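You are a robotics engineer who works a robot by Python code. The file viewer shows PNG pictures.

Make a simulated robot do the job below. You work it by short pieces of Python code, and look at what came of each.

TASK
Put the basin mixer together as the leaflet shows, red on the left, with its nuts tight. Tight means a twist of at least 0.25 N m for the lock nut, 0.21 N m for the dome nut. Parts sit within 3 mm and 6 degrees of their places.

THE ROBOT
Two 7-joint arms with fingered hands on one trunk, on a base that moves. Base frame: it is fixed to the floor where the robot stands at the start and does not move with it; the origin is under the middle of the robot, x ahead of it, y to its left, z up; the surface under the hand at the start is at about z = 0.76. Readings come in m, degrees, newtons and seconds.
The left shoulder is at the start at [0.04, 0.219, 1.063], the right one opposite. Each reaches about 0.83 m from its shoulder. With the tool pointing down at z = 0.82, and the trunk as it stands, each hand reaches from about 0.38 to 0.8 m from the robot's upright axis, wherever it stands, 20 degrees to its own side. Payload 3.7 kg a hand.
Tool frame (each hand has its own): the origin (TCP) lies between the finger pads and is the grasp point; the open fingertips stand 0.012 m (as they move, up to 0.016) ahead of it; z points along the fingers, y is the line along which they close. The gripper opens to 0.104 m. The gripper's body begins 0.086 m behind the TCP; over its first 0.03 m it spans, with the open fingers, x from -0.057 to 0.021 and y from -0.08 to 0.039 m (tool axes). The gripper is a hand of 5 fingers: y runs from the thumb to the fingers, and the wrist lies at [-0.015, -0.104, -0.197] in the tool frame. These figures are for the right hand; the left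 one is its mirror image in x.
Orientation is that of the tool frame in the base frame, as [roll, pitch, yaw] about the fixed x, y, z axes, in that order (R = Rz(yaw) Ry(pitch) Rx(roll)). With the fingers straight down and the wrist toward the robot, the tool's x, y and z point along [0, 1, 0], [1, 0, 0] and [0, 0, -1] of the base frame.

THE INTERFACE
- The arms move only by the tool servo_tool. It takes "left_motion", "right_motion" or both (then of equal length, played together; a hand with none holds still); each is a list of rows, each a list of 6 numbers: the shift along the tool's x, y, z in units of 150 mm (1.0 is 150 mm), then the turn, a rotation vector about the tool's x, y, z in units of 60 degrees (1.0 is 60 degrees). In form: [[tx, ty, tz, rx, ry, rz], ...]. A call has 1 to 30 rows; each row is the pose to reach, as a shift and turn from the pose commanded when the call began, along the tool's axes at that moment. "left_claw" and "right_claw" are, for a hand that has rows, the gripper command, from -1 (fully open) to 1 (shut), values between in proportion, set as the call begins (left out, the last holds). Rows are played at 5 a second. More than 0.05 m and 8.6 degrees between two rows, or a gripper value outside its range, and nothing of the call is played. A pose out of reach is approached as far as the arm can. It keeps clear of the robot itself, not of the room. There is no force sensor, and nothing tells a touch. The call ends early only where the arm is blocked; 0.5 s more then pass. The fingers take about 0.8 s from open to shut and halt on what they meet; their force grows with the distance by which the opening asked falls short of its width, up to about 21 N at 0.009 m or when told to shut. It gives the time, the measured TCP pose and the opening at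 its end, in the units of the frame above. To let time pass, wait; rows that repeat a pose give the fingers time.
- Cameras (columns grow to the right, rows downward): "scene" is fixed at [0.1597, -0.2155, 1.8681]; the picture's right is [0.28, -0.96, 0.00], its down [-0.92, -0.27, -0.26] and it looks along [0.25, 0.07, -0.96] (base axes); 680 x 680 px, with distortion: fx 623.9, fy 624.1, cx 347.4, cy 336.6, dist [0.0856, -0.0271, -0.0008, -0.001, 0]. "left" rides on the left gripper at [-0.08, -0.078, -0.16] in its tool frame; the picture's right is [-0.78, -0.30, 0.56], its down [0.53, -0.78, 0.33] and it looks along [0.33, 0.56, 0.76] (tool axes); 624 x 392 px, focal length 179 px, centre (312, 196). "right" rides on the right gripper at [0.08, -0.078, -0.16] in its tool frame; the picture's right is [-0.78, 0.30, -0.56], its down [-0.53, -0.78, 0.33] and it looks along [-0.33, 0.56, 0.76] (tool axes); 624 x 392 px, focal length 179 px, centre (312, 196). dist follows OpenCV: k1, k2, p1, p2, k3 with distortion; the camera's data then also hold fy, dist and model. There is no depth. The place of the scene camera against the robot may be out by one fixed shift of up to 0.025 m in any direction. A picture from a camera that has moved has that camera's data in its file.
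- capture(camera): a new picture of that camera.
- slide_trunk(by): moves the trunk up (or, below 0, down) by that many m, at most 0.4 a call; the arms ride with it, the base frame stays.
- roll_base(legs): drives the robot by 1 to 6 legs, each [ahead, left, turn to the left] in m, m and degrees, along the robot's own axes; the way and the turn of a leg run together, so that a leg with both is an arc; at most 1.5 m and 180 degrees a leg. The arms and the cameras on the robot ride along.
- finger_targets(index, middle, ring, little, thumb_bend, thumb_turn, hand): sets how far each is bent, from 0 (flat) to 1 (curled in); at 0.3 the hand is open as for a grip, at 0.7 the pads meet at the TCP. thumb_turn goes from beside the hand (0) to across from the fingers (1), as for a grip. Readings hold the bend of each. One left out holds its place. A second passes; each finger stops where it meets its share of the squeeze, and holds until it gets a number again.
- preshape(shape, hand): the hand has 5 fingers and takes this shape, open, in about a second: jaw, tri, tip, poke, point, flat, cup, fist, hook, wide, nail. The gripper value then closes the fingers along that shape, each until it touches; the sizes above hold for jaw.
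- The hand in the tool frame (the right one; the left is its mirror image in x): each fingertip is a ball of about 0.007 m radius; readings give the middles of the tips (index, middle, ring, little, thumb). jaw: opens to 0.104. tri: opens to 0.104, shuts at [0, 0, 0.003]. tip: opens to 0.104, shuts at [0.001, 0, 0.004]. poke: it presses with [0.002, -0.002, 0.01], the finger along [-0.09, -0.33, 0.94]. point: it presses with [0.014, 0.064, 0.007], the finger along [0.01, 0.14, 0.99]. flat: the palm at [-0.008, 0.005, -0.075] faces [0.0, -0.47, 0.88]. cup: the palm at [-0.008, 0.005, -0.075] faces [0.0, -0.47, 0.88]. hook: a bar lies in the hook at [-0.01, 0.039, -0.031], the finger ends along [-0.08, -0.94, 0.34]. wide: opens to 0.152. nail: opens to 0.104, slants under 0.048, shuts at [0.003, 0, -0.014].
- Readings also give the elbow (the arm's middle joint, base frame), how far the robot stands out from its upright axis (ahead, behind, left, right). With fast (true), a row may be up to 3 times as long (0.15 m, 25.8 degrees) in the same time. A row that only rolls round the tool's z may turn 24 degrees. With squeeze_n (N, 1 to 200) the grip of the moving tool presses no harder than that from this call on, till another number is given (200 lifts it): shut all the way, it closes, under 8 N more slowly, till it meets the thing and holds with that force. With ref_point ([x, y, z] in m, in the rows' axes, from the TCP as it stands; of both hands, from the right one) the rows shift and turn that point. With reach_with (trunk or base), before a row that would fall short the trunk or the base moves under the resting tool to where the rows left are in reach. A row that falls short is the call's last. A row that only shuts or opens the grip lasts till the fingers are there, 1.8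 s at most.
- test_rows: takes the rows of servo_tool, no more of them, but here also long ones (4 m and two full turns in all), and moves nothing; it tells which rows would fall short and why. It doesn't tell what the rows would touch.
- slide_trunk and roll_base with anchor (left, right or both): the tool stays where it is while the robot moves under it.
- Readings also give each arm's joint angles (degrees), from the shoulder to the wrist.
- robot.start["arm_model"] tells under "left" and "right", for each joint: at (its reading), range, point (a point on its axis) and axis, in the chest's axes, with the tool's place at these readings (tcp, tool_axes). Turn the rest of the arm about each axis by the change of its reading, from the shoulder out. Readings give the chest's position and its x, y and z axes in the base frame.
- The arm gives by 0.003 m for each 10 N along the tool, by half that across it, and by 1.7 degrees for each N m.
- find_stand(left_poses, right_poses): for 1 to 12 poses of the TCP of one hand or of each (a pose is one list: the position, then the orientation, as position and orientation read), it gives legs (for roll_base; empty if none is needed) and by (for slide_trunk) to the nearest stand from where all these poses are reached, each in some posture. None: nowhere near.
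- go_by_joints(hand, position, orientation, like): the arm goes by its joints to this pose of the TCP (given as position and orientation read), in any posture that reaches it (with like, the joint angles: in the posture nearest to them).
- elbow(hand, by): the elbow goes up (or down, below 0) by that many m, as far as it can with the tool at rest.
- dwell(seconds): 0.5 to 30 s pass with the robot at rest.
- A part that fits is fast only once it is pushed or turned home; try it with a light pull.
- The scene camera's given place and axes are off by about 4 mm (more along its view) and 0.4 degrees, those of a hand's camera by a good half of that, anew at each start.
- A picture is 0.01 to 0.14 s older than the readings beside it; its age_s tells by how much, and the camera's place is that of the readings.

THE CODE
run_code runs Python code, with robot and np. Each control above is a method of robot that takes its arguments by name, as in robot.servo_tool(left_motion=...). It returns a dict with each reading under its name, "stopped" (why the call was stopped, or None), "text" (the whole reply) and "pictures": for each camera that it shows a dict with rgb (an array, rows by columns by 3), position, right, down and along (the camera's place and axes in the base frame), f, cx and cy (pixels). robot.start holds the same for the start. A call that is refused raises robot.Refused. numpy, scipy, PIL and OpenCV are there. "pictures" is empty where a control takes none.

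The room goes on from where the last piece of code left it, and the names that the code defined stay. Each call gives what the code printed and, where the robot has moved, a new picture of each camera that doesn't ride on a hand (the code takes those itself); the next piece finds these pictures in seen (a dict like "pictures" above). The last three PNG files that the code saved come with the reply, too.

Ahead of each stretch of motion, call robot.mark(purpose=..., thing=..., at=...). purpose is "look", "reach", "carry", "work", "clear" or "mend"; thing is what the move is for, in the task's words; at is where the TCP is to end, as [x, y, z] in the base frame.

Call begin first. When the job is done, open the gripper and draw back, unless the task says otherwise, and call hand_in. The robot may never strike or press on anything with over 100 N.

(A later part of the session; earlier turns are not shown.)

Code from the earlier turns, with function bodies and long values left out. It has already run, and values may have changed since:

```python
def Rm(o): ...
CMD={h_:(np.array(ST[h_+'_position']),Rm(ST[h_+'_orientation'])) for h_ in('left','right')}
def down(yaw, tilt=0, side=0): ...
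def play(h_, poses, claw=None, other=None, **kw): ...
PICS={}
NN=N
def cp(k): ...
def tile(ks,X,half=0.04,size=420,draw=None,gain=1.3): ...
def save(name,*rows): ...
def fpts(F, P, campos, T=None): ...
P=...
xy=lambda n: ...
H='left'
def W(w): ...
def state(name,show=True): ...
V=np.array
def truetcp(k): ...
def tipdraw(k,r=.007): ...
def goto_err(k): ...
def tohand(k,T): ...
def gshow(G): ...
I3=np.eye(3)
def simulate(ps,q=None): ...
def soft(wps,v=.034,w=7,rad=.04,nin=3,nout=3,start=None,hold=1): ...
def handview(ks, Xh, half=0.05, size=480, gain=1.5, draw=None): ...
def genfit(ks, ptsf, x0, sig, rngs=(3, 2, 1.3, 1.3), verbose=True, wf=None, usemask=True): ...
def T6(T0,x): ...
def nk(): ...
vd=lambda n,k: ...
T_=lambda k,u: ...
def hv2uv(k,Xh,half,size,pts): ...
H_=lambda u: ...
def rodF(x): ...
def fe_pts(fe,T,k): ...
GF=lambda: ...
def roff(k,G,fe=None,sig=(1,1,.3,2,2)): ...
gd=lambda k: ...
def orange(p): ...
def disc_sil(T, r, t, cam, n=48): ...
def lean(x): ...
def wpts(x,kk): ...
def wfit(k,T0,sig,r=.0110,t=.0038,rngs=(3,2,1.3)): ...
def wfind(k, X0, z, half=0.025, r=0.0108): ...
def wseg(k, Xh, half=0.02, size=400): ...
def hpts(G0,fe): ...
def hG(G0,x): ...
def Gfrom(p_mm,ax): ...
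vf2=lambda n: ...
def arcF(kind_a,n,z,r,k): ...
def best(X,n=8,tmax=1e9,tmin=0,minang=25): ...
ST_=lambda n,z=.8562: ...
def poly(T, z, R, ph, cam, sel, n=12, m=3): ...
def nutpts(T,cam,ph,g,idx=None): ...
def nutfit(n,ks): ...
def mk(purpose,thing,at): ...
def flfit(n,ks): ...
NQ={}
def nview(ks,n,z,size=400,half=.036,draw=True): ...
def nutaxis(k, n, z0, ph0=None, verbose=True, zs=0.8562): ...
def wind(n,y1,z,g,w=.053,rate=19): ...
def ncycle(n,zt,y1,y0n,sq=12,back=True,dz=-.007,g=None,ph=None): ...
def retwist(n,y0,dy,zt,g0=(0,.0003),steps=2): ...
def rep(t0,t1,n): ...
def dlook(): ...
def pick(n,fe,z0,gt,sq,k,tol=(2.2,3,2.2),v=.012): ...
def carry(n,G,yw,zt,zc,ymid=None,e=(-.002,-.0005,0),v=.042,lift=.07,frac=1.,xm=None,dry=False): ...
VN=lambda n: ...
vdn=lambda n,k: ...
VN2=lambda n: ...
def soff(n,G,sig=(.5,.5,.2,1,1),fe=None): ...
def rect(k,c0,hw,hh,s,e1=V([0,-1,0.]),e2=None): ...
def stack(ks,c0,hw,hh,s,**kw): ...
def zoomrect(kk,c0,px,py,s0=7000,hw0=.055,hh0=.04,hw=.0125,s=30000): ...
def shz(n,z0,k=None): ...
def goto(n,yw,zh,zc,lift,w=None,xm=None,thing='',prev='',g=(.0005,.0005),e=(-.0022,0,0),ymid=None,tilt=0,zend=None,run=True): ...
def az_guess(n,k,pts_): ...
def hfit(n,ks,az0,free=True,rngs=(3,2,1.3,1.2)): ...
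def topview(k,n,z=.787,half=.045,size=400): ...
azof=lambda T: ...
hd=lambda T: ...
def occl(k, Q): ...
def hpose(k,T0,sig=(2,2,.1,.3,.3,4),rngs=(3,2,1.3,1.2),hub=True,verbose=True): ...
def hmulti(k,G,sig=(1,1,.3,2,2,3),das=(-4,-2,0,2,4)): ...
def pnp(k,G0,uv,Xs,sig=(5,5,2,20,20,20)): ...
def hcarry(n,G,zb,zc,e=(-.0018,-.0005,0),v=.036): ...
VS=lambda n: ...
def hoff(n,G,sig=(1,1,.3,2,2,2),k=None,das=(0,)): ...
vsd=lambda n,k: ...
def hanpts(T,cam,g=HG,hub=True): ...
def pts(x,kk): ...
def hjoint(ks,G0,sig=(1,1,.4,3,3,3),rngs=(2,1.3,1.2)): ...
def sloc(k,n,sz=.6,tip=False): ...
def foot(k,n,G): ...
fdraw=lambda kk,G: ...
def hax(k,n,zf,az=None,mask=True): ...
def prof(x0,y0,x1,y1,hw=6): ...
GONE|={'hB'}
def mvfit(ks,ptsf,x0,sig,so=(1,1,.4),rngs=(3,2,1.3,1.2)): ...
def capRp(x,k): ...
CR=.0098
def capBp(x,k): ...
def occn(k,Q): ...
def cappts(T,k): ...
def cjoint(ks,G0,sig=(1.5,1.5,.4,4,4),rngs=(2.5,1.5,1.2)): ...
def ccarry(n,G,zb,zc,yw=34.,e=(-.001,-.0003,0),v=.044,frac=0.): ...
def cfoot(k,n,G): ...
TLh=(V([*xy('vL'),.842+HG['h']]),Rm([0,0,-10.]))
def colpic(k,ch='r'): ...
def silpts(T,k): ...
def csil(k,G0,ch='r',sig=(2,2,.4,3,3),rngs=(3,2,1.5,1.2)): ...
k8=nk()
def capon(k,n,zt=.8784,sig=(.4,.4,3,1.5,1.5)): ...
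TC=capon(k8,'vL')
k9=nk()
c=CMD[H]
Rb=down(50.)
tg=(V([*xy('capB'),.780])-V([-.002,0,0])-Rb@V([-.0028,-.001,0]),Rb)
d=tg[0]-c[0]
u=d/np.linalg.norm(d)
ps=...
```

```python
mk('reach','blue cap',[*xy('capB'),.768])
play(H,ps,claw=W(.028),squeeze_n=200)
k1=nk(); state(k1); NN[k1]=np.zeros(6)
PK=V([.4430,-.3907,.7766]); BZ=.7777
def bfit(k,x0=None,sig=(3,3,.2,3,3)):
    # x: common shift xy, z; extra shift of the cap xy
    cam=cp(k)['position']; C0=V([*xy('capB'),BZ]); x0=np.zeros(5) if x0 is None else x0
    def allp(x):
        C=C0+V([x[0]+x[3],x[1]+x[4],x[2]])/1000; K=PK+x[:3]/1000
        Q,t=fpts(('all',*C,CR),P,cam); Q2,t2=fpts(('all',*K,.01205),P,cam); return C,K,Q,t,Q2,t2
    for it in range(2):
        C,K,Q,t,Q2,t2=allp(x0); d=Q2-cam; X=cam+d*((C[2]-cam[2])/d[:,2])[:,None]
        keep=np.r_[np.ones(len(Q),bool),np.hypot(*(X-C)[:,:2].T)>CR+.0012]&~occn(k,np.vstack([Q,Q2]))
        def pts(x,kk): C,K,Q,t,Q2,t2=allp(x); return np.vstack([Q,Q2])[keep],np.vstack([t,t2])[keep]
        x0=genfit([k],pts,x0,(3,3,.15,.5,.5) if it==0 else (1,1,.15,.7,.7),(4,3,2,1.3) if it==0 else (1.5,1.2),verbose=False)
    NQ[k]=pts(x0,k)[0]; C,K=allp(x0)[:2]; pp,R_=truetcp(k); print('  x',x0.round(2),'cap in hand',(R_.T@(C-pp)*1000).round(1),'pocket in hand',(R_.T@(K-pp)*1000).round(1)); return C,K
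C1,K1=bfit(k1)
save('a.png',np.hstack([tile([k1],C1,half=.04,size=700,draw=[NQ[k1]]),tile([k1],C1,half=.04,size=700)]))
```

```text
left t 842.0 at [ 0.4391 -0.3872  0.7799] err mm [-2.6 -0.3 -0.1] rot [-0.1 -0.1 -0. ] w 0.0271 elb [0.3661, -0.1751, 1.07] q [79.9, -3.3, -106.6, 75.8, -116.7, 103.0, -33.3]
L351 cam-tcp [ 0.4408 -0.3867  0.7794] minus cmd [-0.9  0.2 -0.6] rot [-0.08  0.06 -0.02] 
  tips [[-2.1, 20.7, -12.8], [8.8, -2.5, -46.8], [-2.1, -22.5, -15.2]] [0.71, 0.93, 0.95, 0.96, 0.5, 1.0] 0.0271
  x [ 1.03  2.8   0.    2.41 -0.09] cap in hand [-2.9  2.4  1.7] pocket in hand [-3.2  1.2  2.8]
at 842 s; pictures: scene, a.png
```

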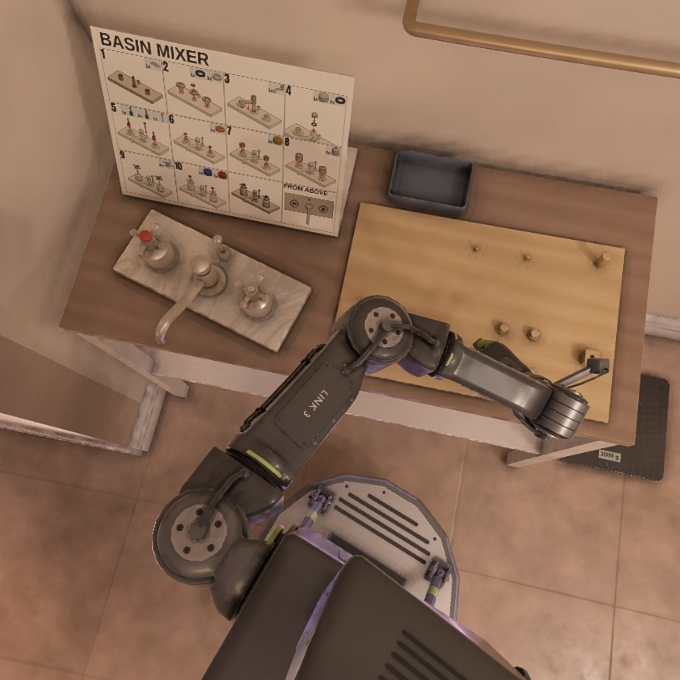

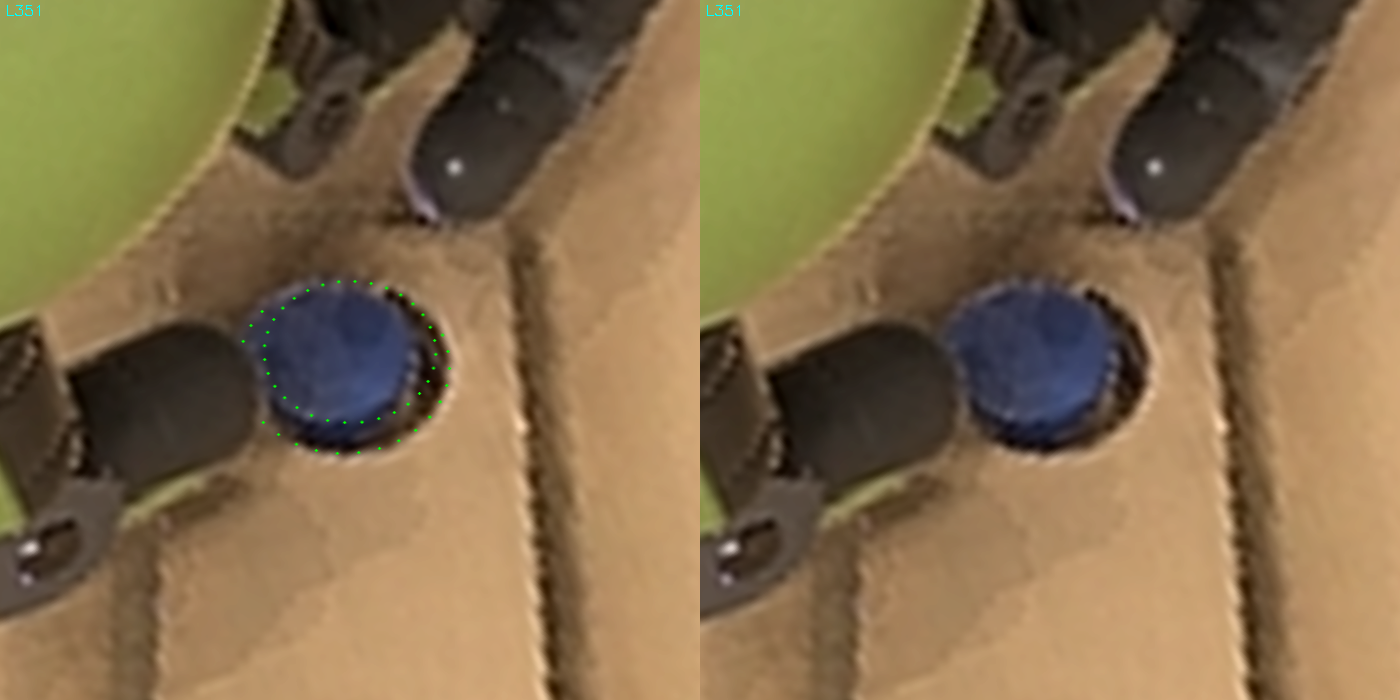

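```python
def bfit(k,x0=None):
    cam=cp(k)['position']; C0=V([*xy('capB'),BZ]); x0=np.zeros(5) if x0 is None else V(x0)*1.
    def allp(x):
        C=C0+V([x[0]+x[3],x[1]+x[4],x[2]])/1000; K=PK+x[:3]/1000
        Q,t=fpts(('all',*C,CR),P,cam); Q2,t2=fpts(('all',*K,.01205),P,cam); return C,K,Q,t,Q2,t2
    for it in range(2):
        C,K,Q,t,Q2,t2=allp(x0); d=Q2-cam; X=cam+d*((C[2]-cam[2])/d[:,2])[:,None]
        keep=np.r_[np.ones(len(Q),bool),np.hypot(*(X-C)[:,:2].T)>CR+.0012]&~occn(k,np.vstack([Q,Q2]))
        def pts(x,kk): C,K,Q,t,Q2,t2=allp(x); return np.vstack([Q,Q2])[keep],np.vstack([t,t2])[keep]
        x0=genfit([k],pts,x0,(2,2,.15,.02,.02) if it==0 else (1,1,.15,.7,.7),(2,1.3) if it==0 else (1.3,1.2),verbose=False)
    NQ[k]=pts(x0,k)[0]; C,K=allp(x0)[:2]; pp,R_=truetcp(k); print('  x',x0.round(2),'cap in hand',(R_.T@(C-pp)*1000).round(1),'pocket in hand',(R_.T@(K-pp)*1000).round(1)); return C,K,x0
C1,K1,x1=bfit(k1,[1,2.8,0,0,0])
save('a.png',np.hstack([tile([k1],C1,half=.03,size=700,draw=[NQ[k1]]),handview([k1],np.array(PICS[k1]['st']['left_fingertips'])[0],.015,700,gain=2,draw=tipdraw)]))
```

```text
x [ 0.92  2.72 -0.   -0.03 -0.07] cap in hand [-1.   0.7  1.7] pocket in hand [-3.2  1.   2.8]
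at 842 s; pictures: a.png
```

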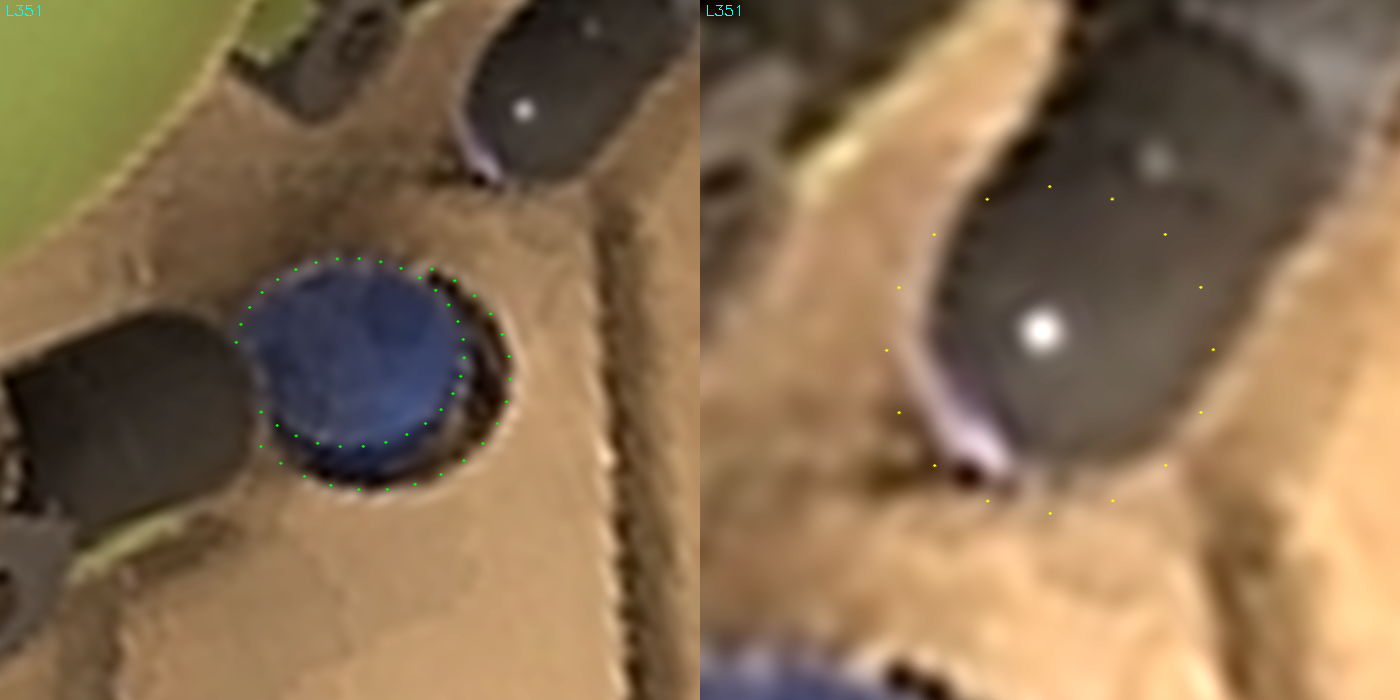

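```python
c=CMD[H]; d=c[1]@V([.0013,.0016,0]); dz=-.0118
play(H,[(c[0]+d*a+V([0,0,dz*b]),c[1]) for a,b in ((.7,.25),(1,.6),(1,.88),(1,1))])
k2=nk(); state(k2); NN[k2]=np.zeros(6); C2,K2,x2=bfit(k2,x1); print(truetcp(k2)[0],CMD[H][0])
save('a.png',np.hstack([tile([k2],C2,half=.035,size=700,draw=[NQ[k2]],gain=1.7),tile([k2],C2,half=.035,size=700,gain=1.7)]))
```

```text
left t 843.3 at [ 0.4383 -0.3842  0.7698] err mm [-3.4  0.7  1.6] rot [-0.1  0.1  0.1] w 0.0271 elb [0.3664, -0.1699, 1.044] q [74.6, -1.8, -101.5, 75.7, -123.8, 106.2, -35.5]
L352 cam-tcp [ 0.4404 -0.3849  0.7697] minus cmd [-1.3  0.   1.5] rot [-0.02  0.05 -0.07] 
  tips [[-2.1, 20.7, -12.8], [8.8, -2.5, -46.8], [-2.1, -22.5, -15.2]] [0.71, 0.93, 0.95, 0.96, 0.5, 1.0] 0.0271
  x [ 0.82  1.17  0.02 -0.09  0.2 ] cap in hand [-3.2 -1.5 -8. ] pocket in hand [-5.6 -1.4 -7. ]
[ 0.4404 -0.3849  0.7697] [ 0.4417 -0.3849  0.7682]
at 843 s; pictures: scene, a.png
```

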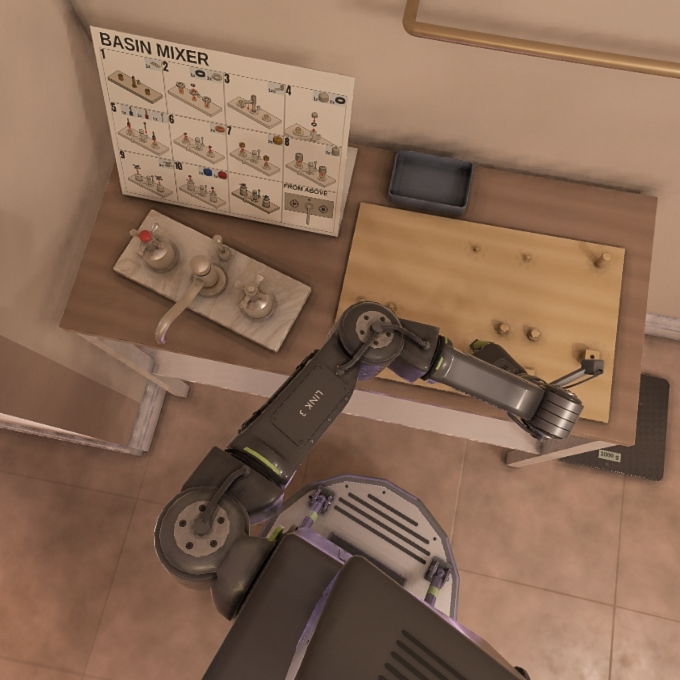

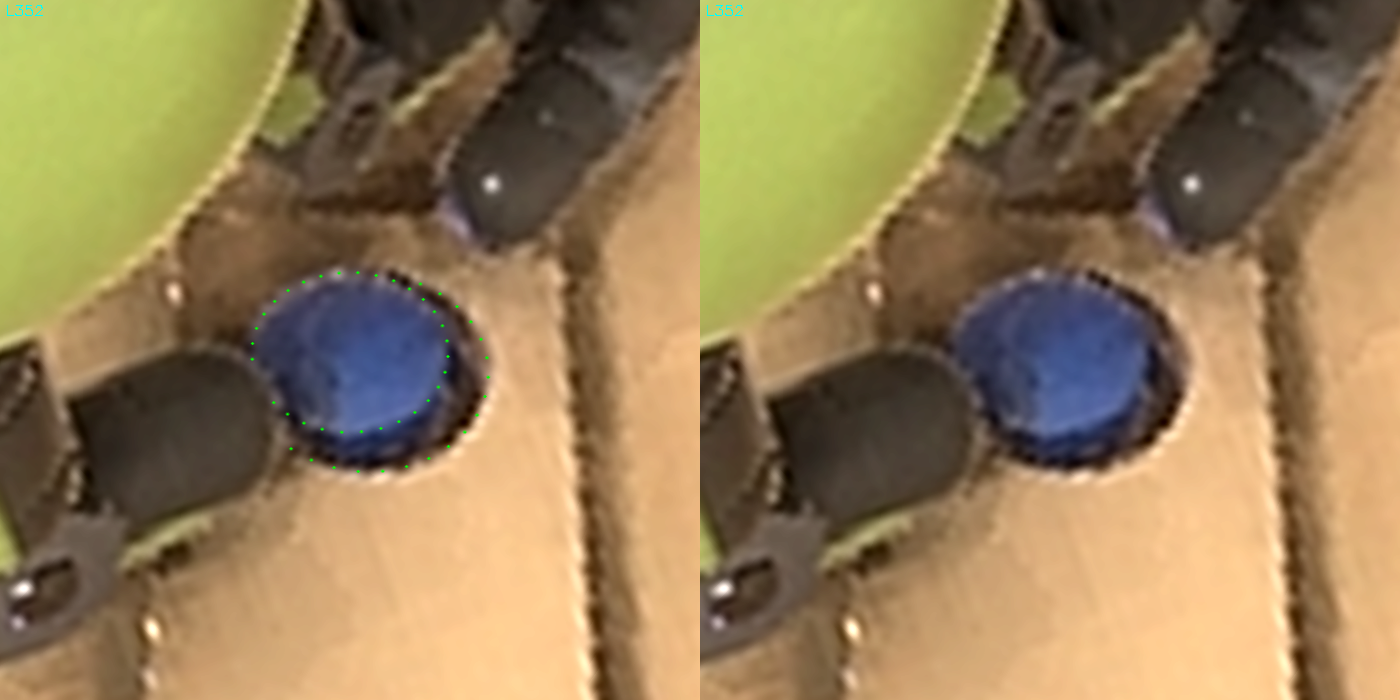

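```python
c=CMD[H]; p1=c[0]+V([0,0,-.0007])
play(H,[(p1,c[1])]*6,claw=1,squeeze_n=5)
k3=nk(); state(k3); NN[k3]=np.zeros(6); C3,K3,x3=bfit(k3,x2); print(truetcp(k3)[0],CMD[H][0])
save('a.png',handview([k2,k3],[-.003,0,-.008],.03,700,gain=1.8))
```

```text
left t 845.4 at [ 0.4384 -0.3845  0.7693] err mm [-3.3  0.4  1.8] rot [-0.1 -0.  -0. ] w 0.0159 elb [0.359, -0.1666, 1.0392] q [73.5, -1.7, -100.0, 75.5, -125.5, 107.1, -36.3]
L353 cam-tcp [ 0.4405 -0.3851  0.7691] minus cmd [-1.2 -0.2  1.6] rot [-0.05  0.07 -0.08] 
  tips [[-2.8, 16.0, -14.0], [8.6, -3.1, -55.6], [-1.8, -12.5, -16.0]] [0.73, 0.98, 1.0, 1.0, 0.5, 1.0] 0.0159
  x [1.33 1.72 0.04 0.88 0.25] cap in hand [-3.8 -0.1 -8.6] pocket in hand [-5.4 -0.6 -7.5]
[ 0.4405 -0.3851  0.7691] [ 0.4417 -0.3849  0.7675]
at 845 s; pictures: scene, a.png
```

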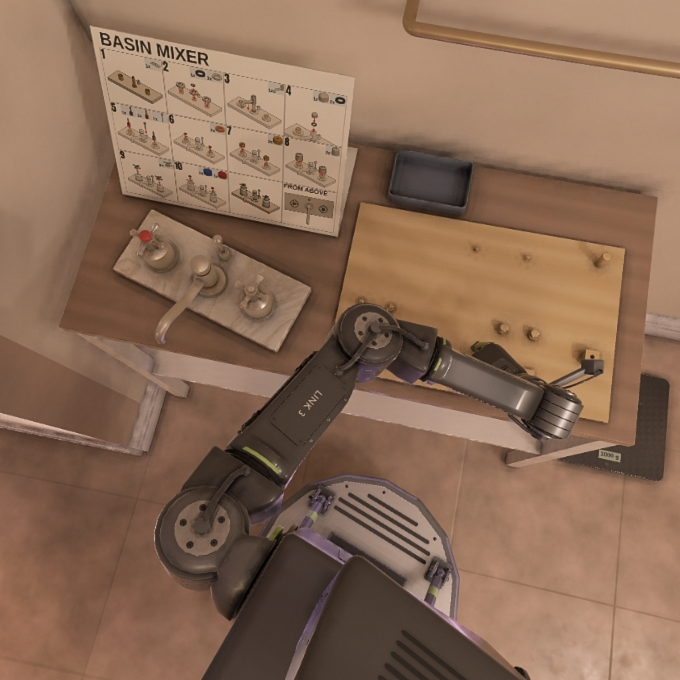

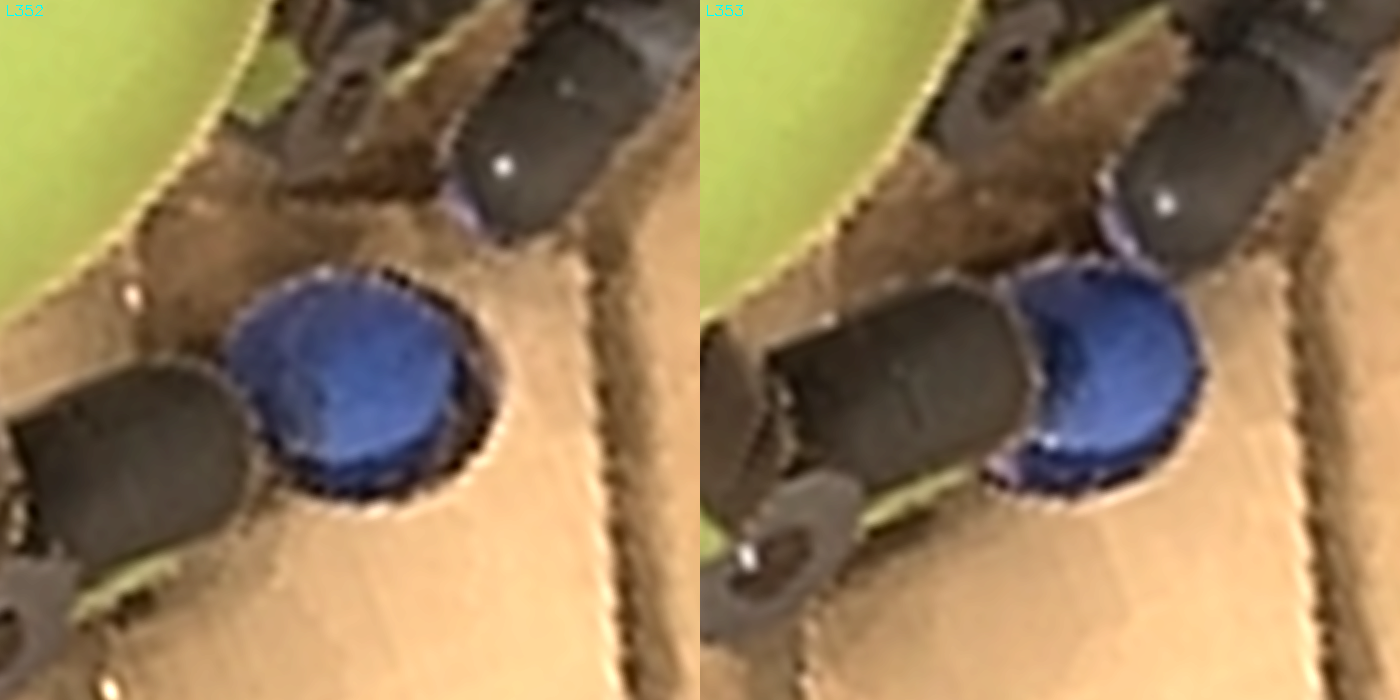

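```python
c=CMD[H]
mk('carry','blue cap',[*xy('vR'),.862])
play(H,[(c[0]+V([0,0,z]),c[1]) for z in (.0005,.001,.001,.001)])
k4=nk(); state(k4); NN[k4]=np.zeros(6); print(truetcp(k4)[0],CMD[H][0])
save('a.png',handview([k3,k4],[-.003,0,-.008],.03,700,gain=1.8))
```

```text
left t 846.3 at [ 0.4384 -0.3845  0.7699] err mm [-3.3  0.4  1.4] rot [-0.1 -0.  -0. ] w 0.015 elb [0.3626, -0.1666, 1.0378] q [73.6, -1.6, -100.0, 75.6, -125.5, 107.1, -36.3]
L354 cam-tcp [ 0.4405 -0.3851  0.7698] minus cmd [-1.3 -0.2  1.3] rot [-0.07  0.07 -0.1 ] 
  tips [[-2.8, 16.0, -14.0], [8.7, -3.7, -56.0], [-3.0, -12.9, -16.1]] [0.73, 0.99, 1.0, 1.0, 0.5, 1.0] 0.015
[ 0.4405 -0.3851  0.7698] [ 0.4417 -0.3849  0.7685]
at 846 s; pictures: scene, a.png
```

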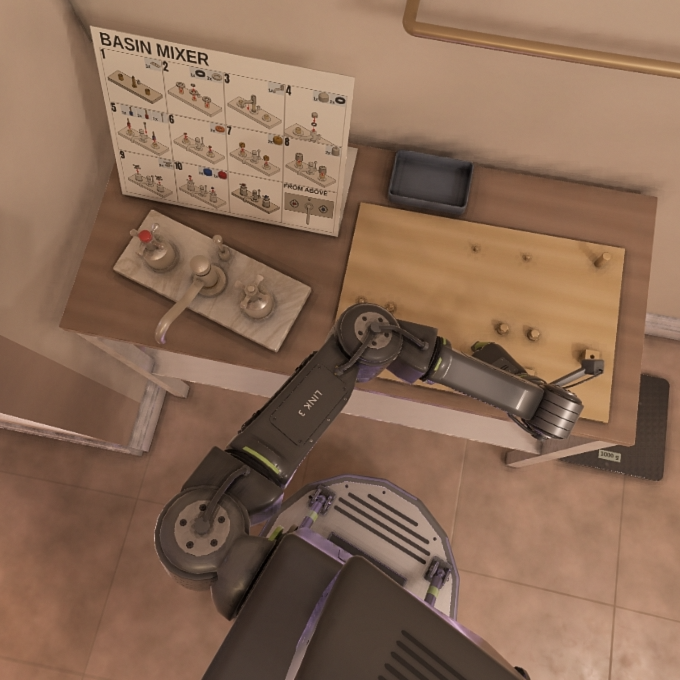

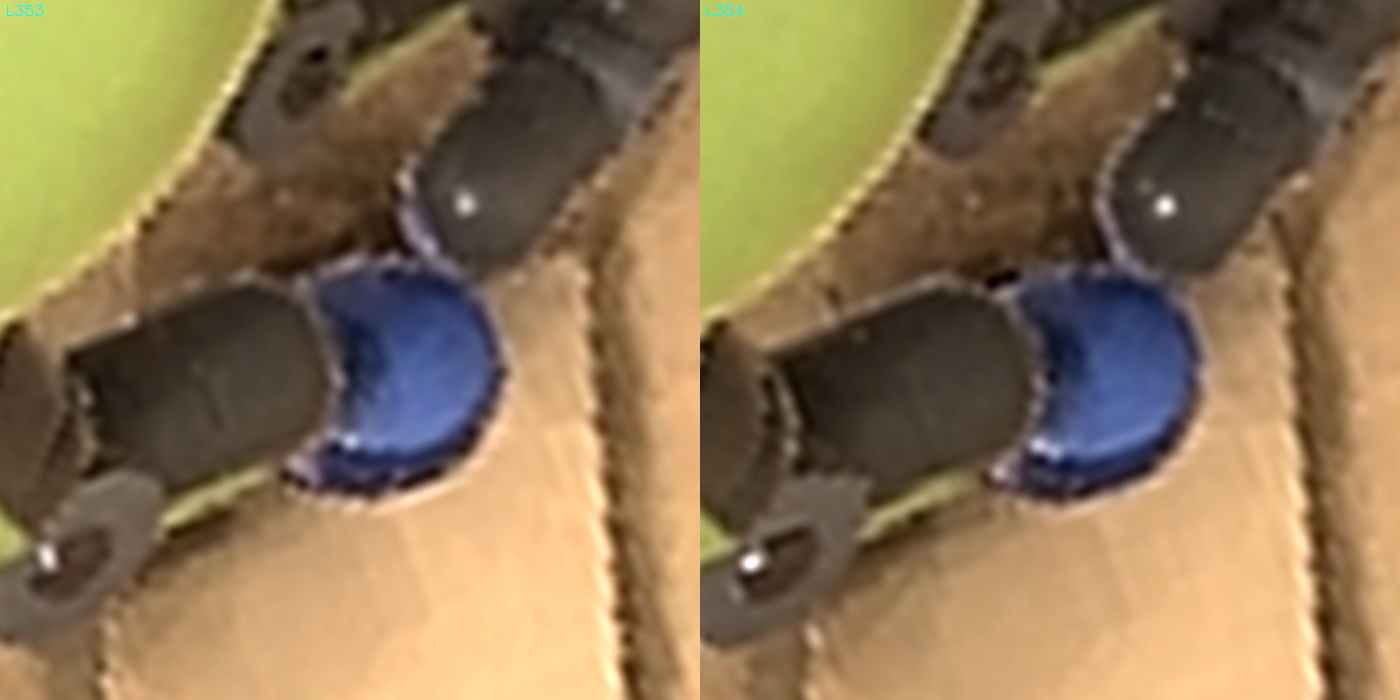

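```python
c=CMD[H]; d=c[1]@V([0,-.002,0])
play(H,[(c[0]+d*a,c[1]) for a in (.5,1,1)])
k5=nk(); state(k5); NN[k5]=np.zeros(6); print(truetcp(k5)[0],CMD[H][0])
save('a.png',handview([k4,k5],[-.003,0,-.008],.03,700,gain=1.8))
```

```text
left t 847.0 at [ 0.439  -0.385   0.7704] err mm [-1.4  1.4  1.9] rot [-0.1 -0.  -0. ] w 0.0149 elb [0.3632, -0.1667, 1.0394] q [73.6, -1.9, -100.0, 75.4, -125.4, 107.2, -36.3]
L355 cam-tcp [ 0.4399 -0.3857  0.7694] minus cmd [-0.5  0.7  0.9] rot [0.   0.03 0.09] 
  tips [[-2.8, 16.0, -14.0], [8.7, -3.7, -56.0], [-3.0, -12.9, -16.1]] [0.73, 0.99, 1.0, 1.0, 0.5, 1.0] 0.0149
[ 0.4399 -0.3857  0.7694] [ 0.4404 -0.3864  0.7685]
at 847 s; pictures: scene, a.png
```

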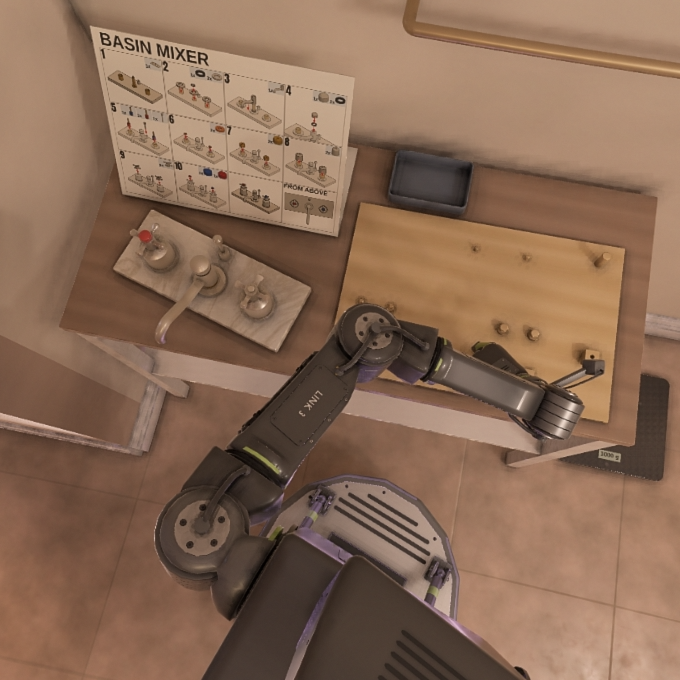

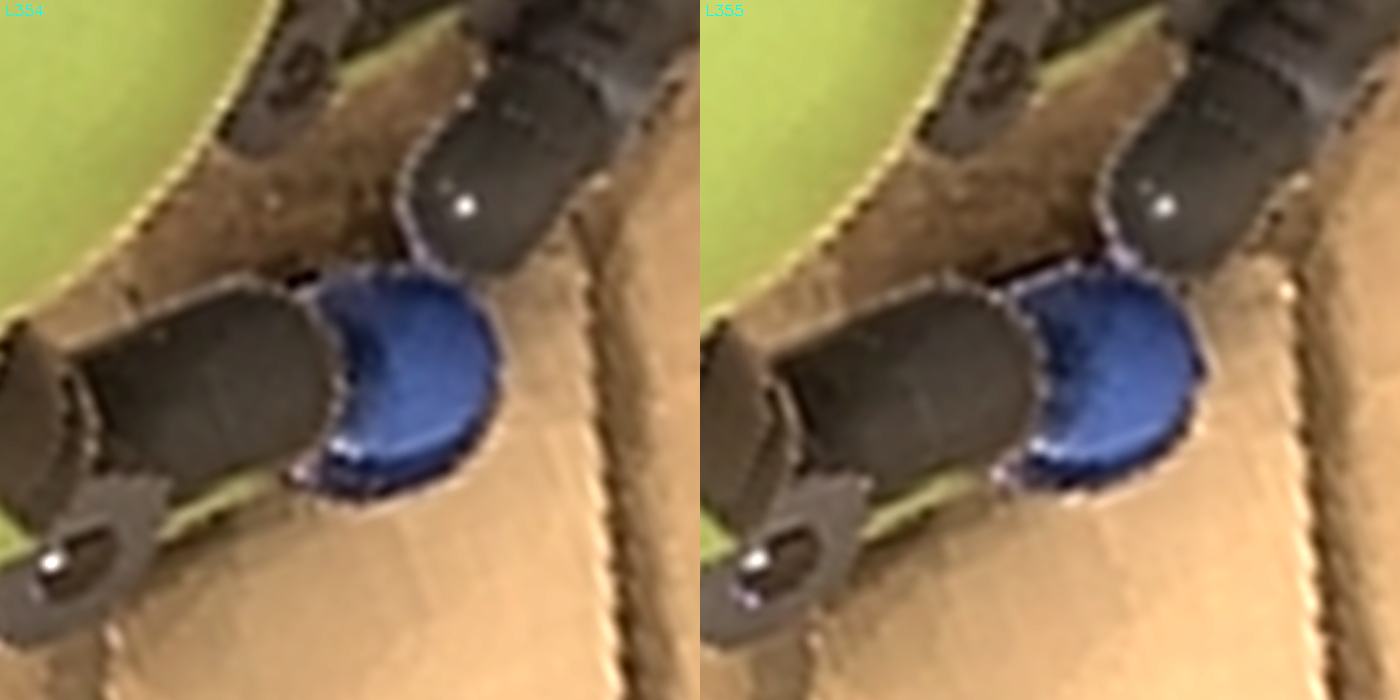

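```python
c=CMD[H]; d=c[1]@V([0,-.0005,0])
play(H,[(c[0]+d+V([0,0,z]),c[1]) for z in (.0008,.002,.0035,.0055)])
k6=nk(); state(k6); NN[k6]=np.zeros(6); print(truetcp(k6)[0],CMD[H][0])
save('a.png',handview([k5,k6],[-.003,0,-.008],.03,700,gain=1.8))
```

```text
left t 848.3 at [ 0.4385 -0.3871  0.7754] err mm [-1.6 -0.3  1.4] rot [-0.1 -0.  -0. ] w 0.0107 elb [0.3634, -0.167, 1.0422] q [74.0, -2.0, -99.7, 75.8, -125.0, 107.7, -36.2]
L356 cam-tcp [ 0.4393 -0.3878  0.7745] minus cmd [-0.9 -1.   0.5] rot [-0.12 -0.03  0.04] 
  tips [[-2.8, 10.6, -14.5], [8.9, -3.5, -57.2], [-2.8, -8.2, -16.8]] [0.74, 1.0, 1.0, 1.0, 0.5, 1.0] 0.0107
[ 0.4393 -0.3878  0.7745] [ 0.4401 -0.3868  0.774 ]
at 848 s; pictures: scene, a.png
```

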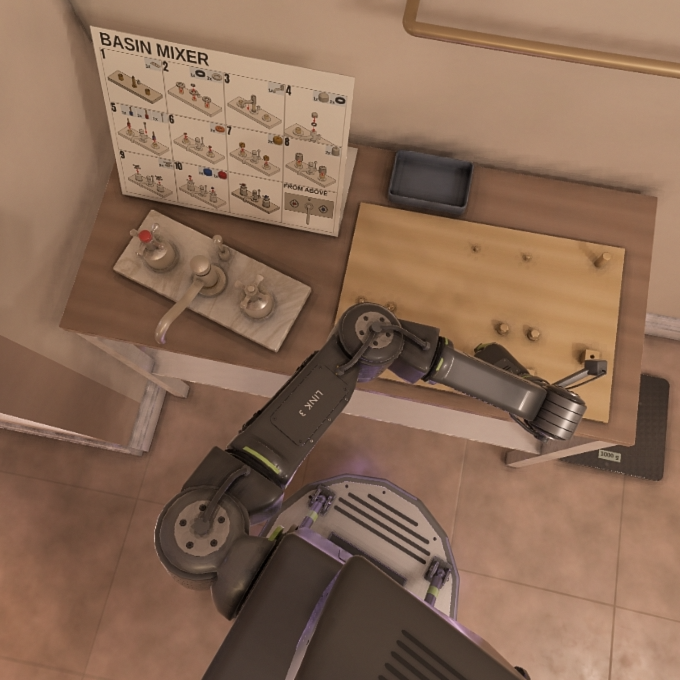

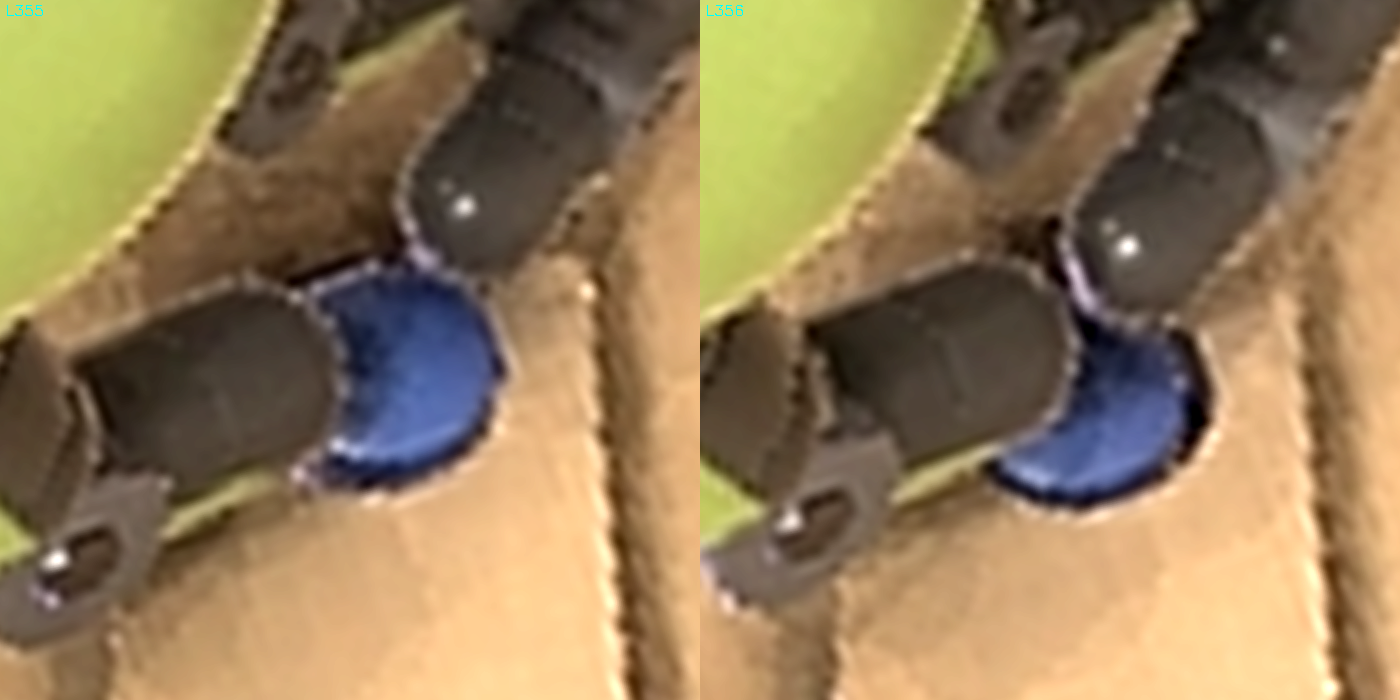

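```python
def bfit2(k,c0,k0):
    # independent fits of the cap top and the pocket rim; start values in the hand frame (mm)
    pp,R_=truetcp(k); cam=cp(k)['position']; C0=pp+R_@V([*c0,0])/1000; K0=pp+R_@V([*k0,0])/1000; C0[2]=BZ; K0[2]=PK[2]; x0=np.zeros(4)
    def allp(x):
        C=C0+V([x[0],x[1],0])/1000; K=K0+V([x[2],x[3],0])/1000
        Q,t=fpts(('all',*C,CR),P,cam); Q2,t2=fpts(('all',*K,.01205),P,cam); return C,K,Q,t,Q2,t2
    for it in range(2):
        C,K,Q,t,Q2,t2=allp(x0); d=Q2-cam; X=cam+d*((C[2]-cam[2])/d[:,2])[:,None]
        keep=np.r_[np.ones(len(Q),bool),np.hypot(*(X-C)[:,:2].T)>CR+.0012]&~occn(k,np.vstack([Q,Q2]))
        def pts(x,kk): C,K,Q,t,Q2,t2=allp(x); return np.vstack([Q,Q2])[keep],np.vstack([t,t2])[keep]
        x0=genfit([k],pts,x0,(1,1,1,1),(1.5,1.2),verbose=False)
    NQ[k]=pts(x0,k)[0]; C,K=allp(x0)[:2]; print(k,'cap in hand',(R_.T@(C-pp)*1000).round(1),'pocket in hand',(R_.T@(K-pp)*1000).round(1)); return C,K
bfit2(k3,(-4.5,1),(-5.4,-.6)); bfit2(k5,(-4.8,1),(-5.4,0)); C6,K6=bfit2(k6,(-4.5,1),(-5,2.))
save('a.png',handview([k3,k5,k6],[-.003,0,-.008],.025,500,gain=1.8,draw=lambda kk:[(NQ[kk],(0,255,0))]+tipdraw(kk)))
```

```text
L353 cap in hand [-5.7  1.5 -8.6] pocket in hand [-5.4 -1.3 -7.5]
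L355 cap in hand [-6.2  1.3 -8.3] pocket in hand [-5.1 -0.7 -7.2]
L356 cap in hand [-5.3  0.6 -3.2] pocket in hand [-4.8  1.3 -2.1]
at 848 s; pictures: a.png
```

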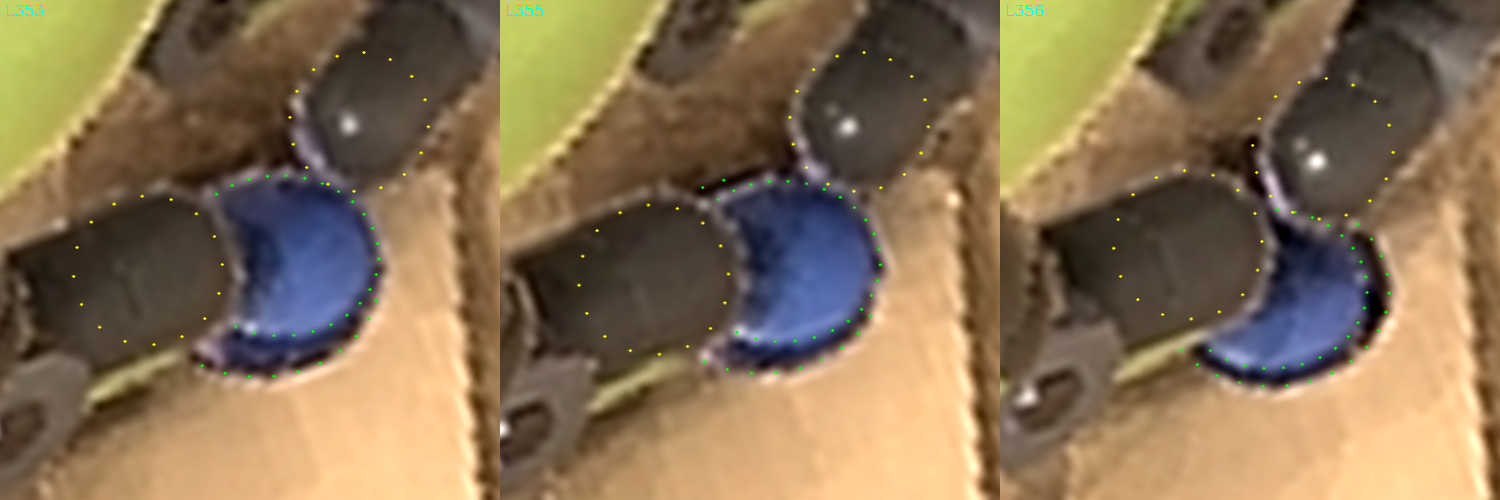

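```python
mk('mend','blue cap',[*xy('capB'),.768])
c=CMD[H]; d=c[1]@V([-.0021,.0018,0]); Rt=c[1]@Rm([-1,0,0]); z0=c[0][2]
ps=[(V([*(c[0]+d*a)[:2],z]),Rt) for a,z in ((.5,z0),(1,z0),(1,z0-.001),(1,.7705),(1,.768),(1,.766),(1,.7648))]
play(H,ps,claw=W(.021),squeeze_n=200)
k7=nk(); state(k7); NN[k7]=np.zeros(6); print(truetcp(k7)[0],CMD[H][0]); C7,K7=bfit2(k7,(-3.2,-1.1),(-2.7,-.5))
save('a.png',handview([k7],[-.003,0,-.008],.025,700,gain=1.8,draw=lambda kk:[(NQ[kk],(0,255,0))]+tipdraw(kk)))
```

```text
left t 850.1 at [ 0.4406 -0.3863  0.7684] err mm [-2.3  0.5  3.6] rot [-0.1 -0.2  0. ] w 0.0211 elb [0.3626, -0.1729, 1.0422] q [73.5, -2.9, -100.8, 74.0, -125.9, 107.2, -36.3]
L357 cam-tcp [ 0.4418 -0.3877  0.7668] minus cmd [-1.1 -1.   2. ] rot [-0.23 -0.33  0.09] 
  tips [[-3.2, 18.1, -13.6], [8.9, -3.3, -47.2], [-2.1, -18.3, -15.2]] [0.72, 0.93, 0.95, 0.96, 0.5, 1.0] 0.0211
[ 0.4418 -0.3877  0.7668] [ 0.4429 -0.3868  0.7648]
L357 cap in hand [ -3.6  -2.3 -10.9] pocket in hand [-3.3 -1.3 -9.8]
at 850 s; pictures: scene, a.png
```

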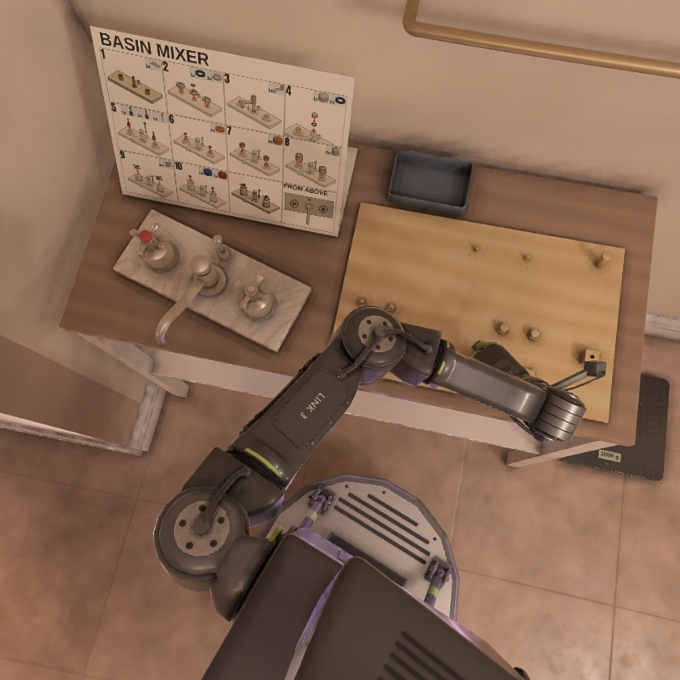

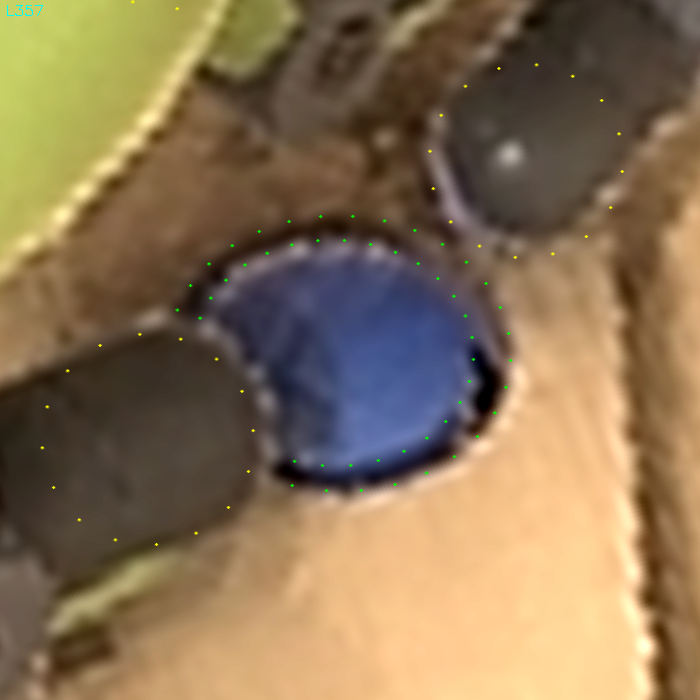

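```python
c=CMD[H]
play(H,[c]*5,claw=1,squeeze_n=9)
k8=nk(); state(k8); NN[k8]=np.zeros(6); print(truetcp(k8)[0],CMD[H][0]); C8,K8=bfit2(k8,(-3.4,-1.5),(-3.2,-1.2))
save('a.png',handview([k7,k8],[-.003,0,-.008],.025,700,gain=1.8))
```

```text
left t 851.6 at [ 0.4407 -0.3866  0.7683] err mm [-2.2  0.2  3.5] rot [-0.1 -0.2  0. ] w 0.0155 elb [0.3626, -0.1729, 1.0422] q [73.5, -2.9, -100.8, 73.9, -125.9, 107.2, -36.4]
L358 cam-tcp [ 0.4419 -0.388   0.7666] minus cmd [-1.  -1.2  1.8] rot [-0.25 -0.36  0.04] 
  tips [[-2.7, 14.1, -13.7], [8.6, -2.3, -55.0], [-2.0, -14.8, -15.2]] [0.73, 0.98, 1.0, 1.0, 0.5, 1.0] 0.0155
[ 0.4419 -0.388   0.7666] [ 0.4429 -0.3868  0.7648]
L358 cap in hand [ -4.6   0.1 -11. ] pocket in hand [ -3.   -1.1 -10. ]
at 852 s; pictures: scene, a.png
```

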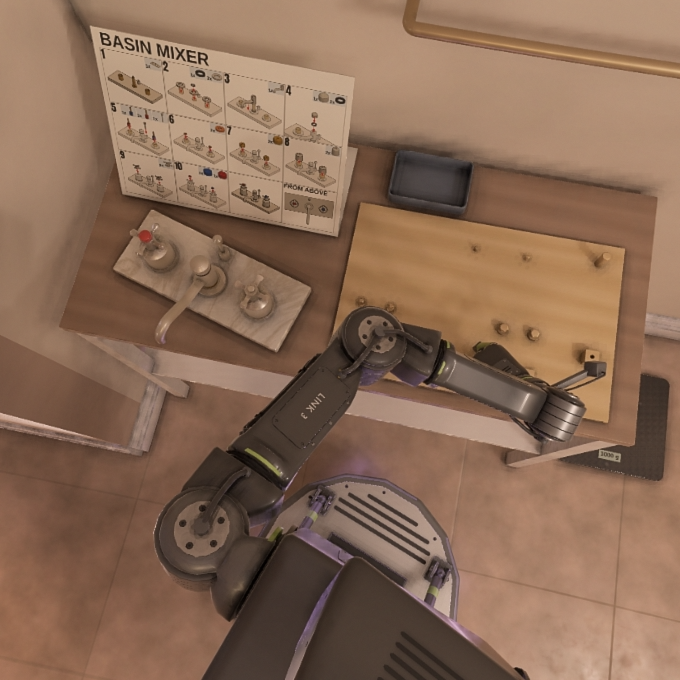

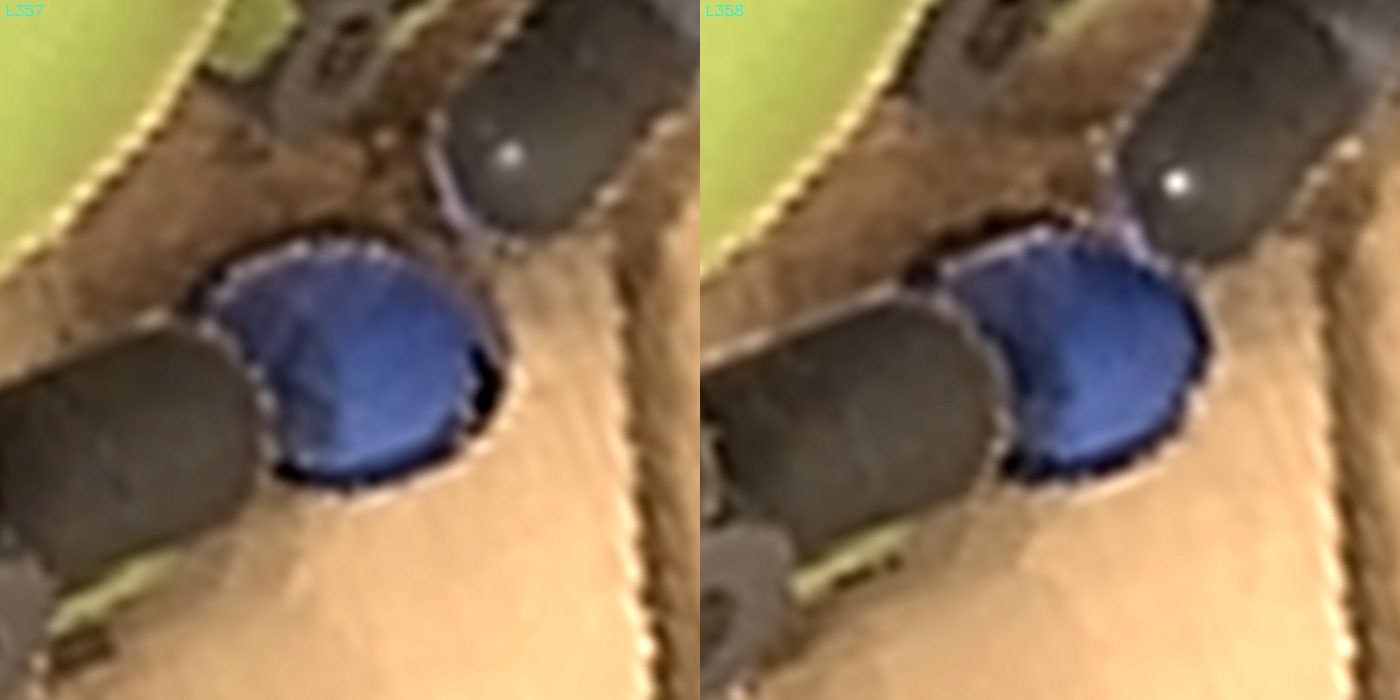

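```python
c=CMD[H]; d=c[1]@V([.0006,-.0005,0])
mk('carry','blue cap',[*xy('vR'),.862])
play(H,[(c[0]+d*a+V([0,0,z]),c[1]) for a,z in ((0,0),(0,.001),(.5,.002),(1,.003),(1,.0042),(1,.0056),(1,.007))],claw=1,squeeze_n=5)
k9=nk(); state(k9); NN[k9]=np.zeros(6); print(truetcp(k9)[0],CMD[H][0])
save('a.png',handview([k8,k9],[-.003,0,-.008],.025,700,gain=1.8))
```

```text
left t 853.3 at [ 0.4389 -0.3864  0.7717] err mm [-3.2  0.4 -0.1] rot [-0.1 -0.1 -0.2] w 0.0144 elb [0.363, -0.1753, 1.041] q [74.0, -2.7, -100.6, 74.9, -125.4, 107.8, -36.0]
L359 cam-tcp [ 0.4407 -0.388   0.7718] minus cmd [-1.4 -1.2 -0. ] rot [ 0.   -0.1  -0.02] 
  tips [[-2.7, 14.1, -13.7], [7.7, -3.5, -54.1], [-3.5, -16.2, -14.6]] [0.73, 0.97, 1.0, 1.0, 0.5, 1.0] 0.0144
[ 0.4407 -0.388   0.7718] [ 0.4421 -0.3868  0.7718]
at 853 s; pictures: scene, a.png
```

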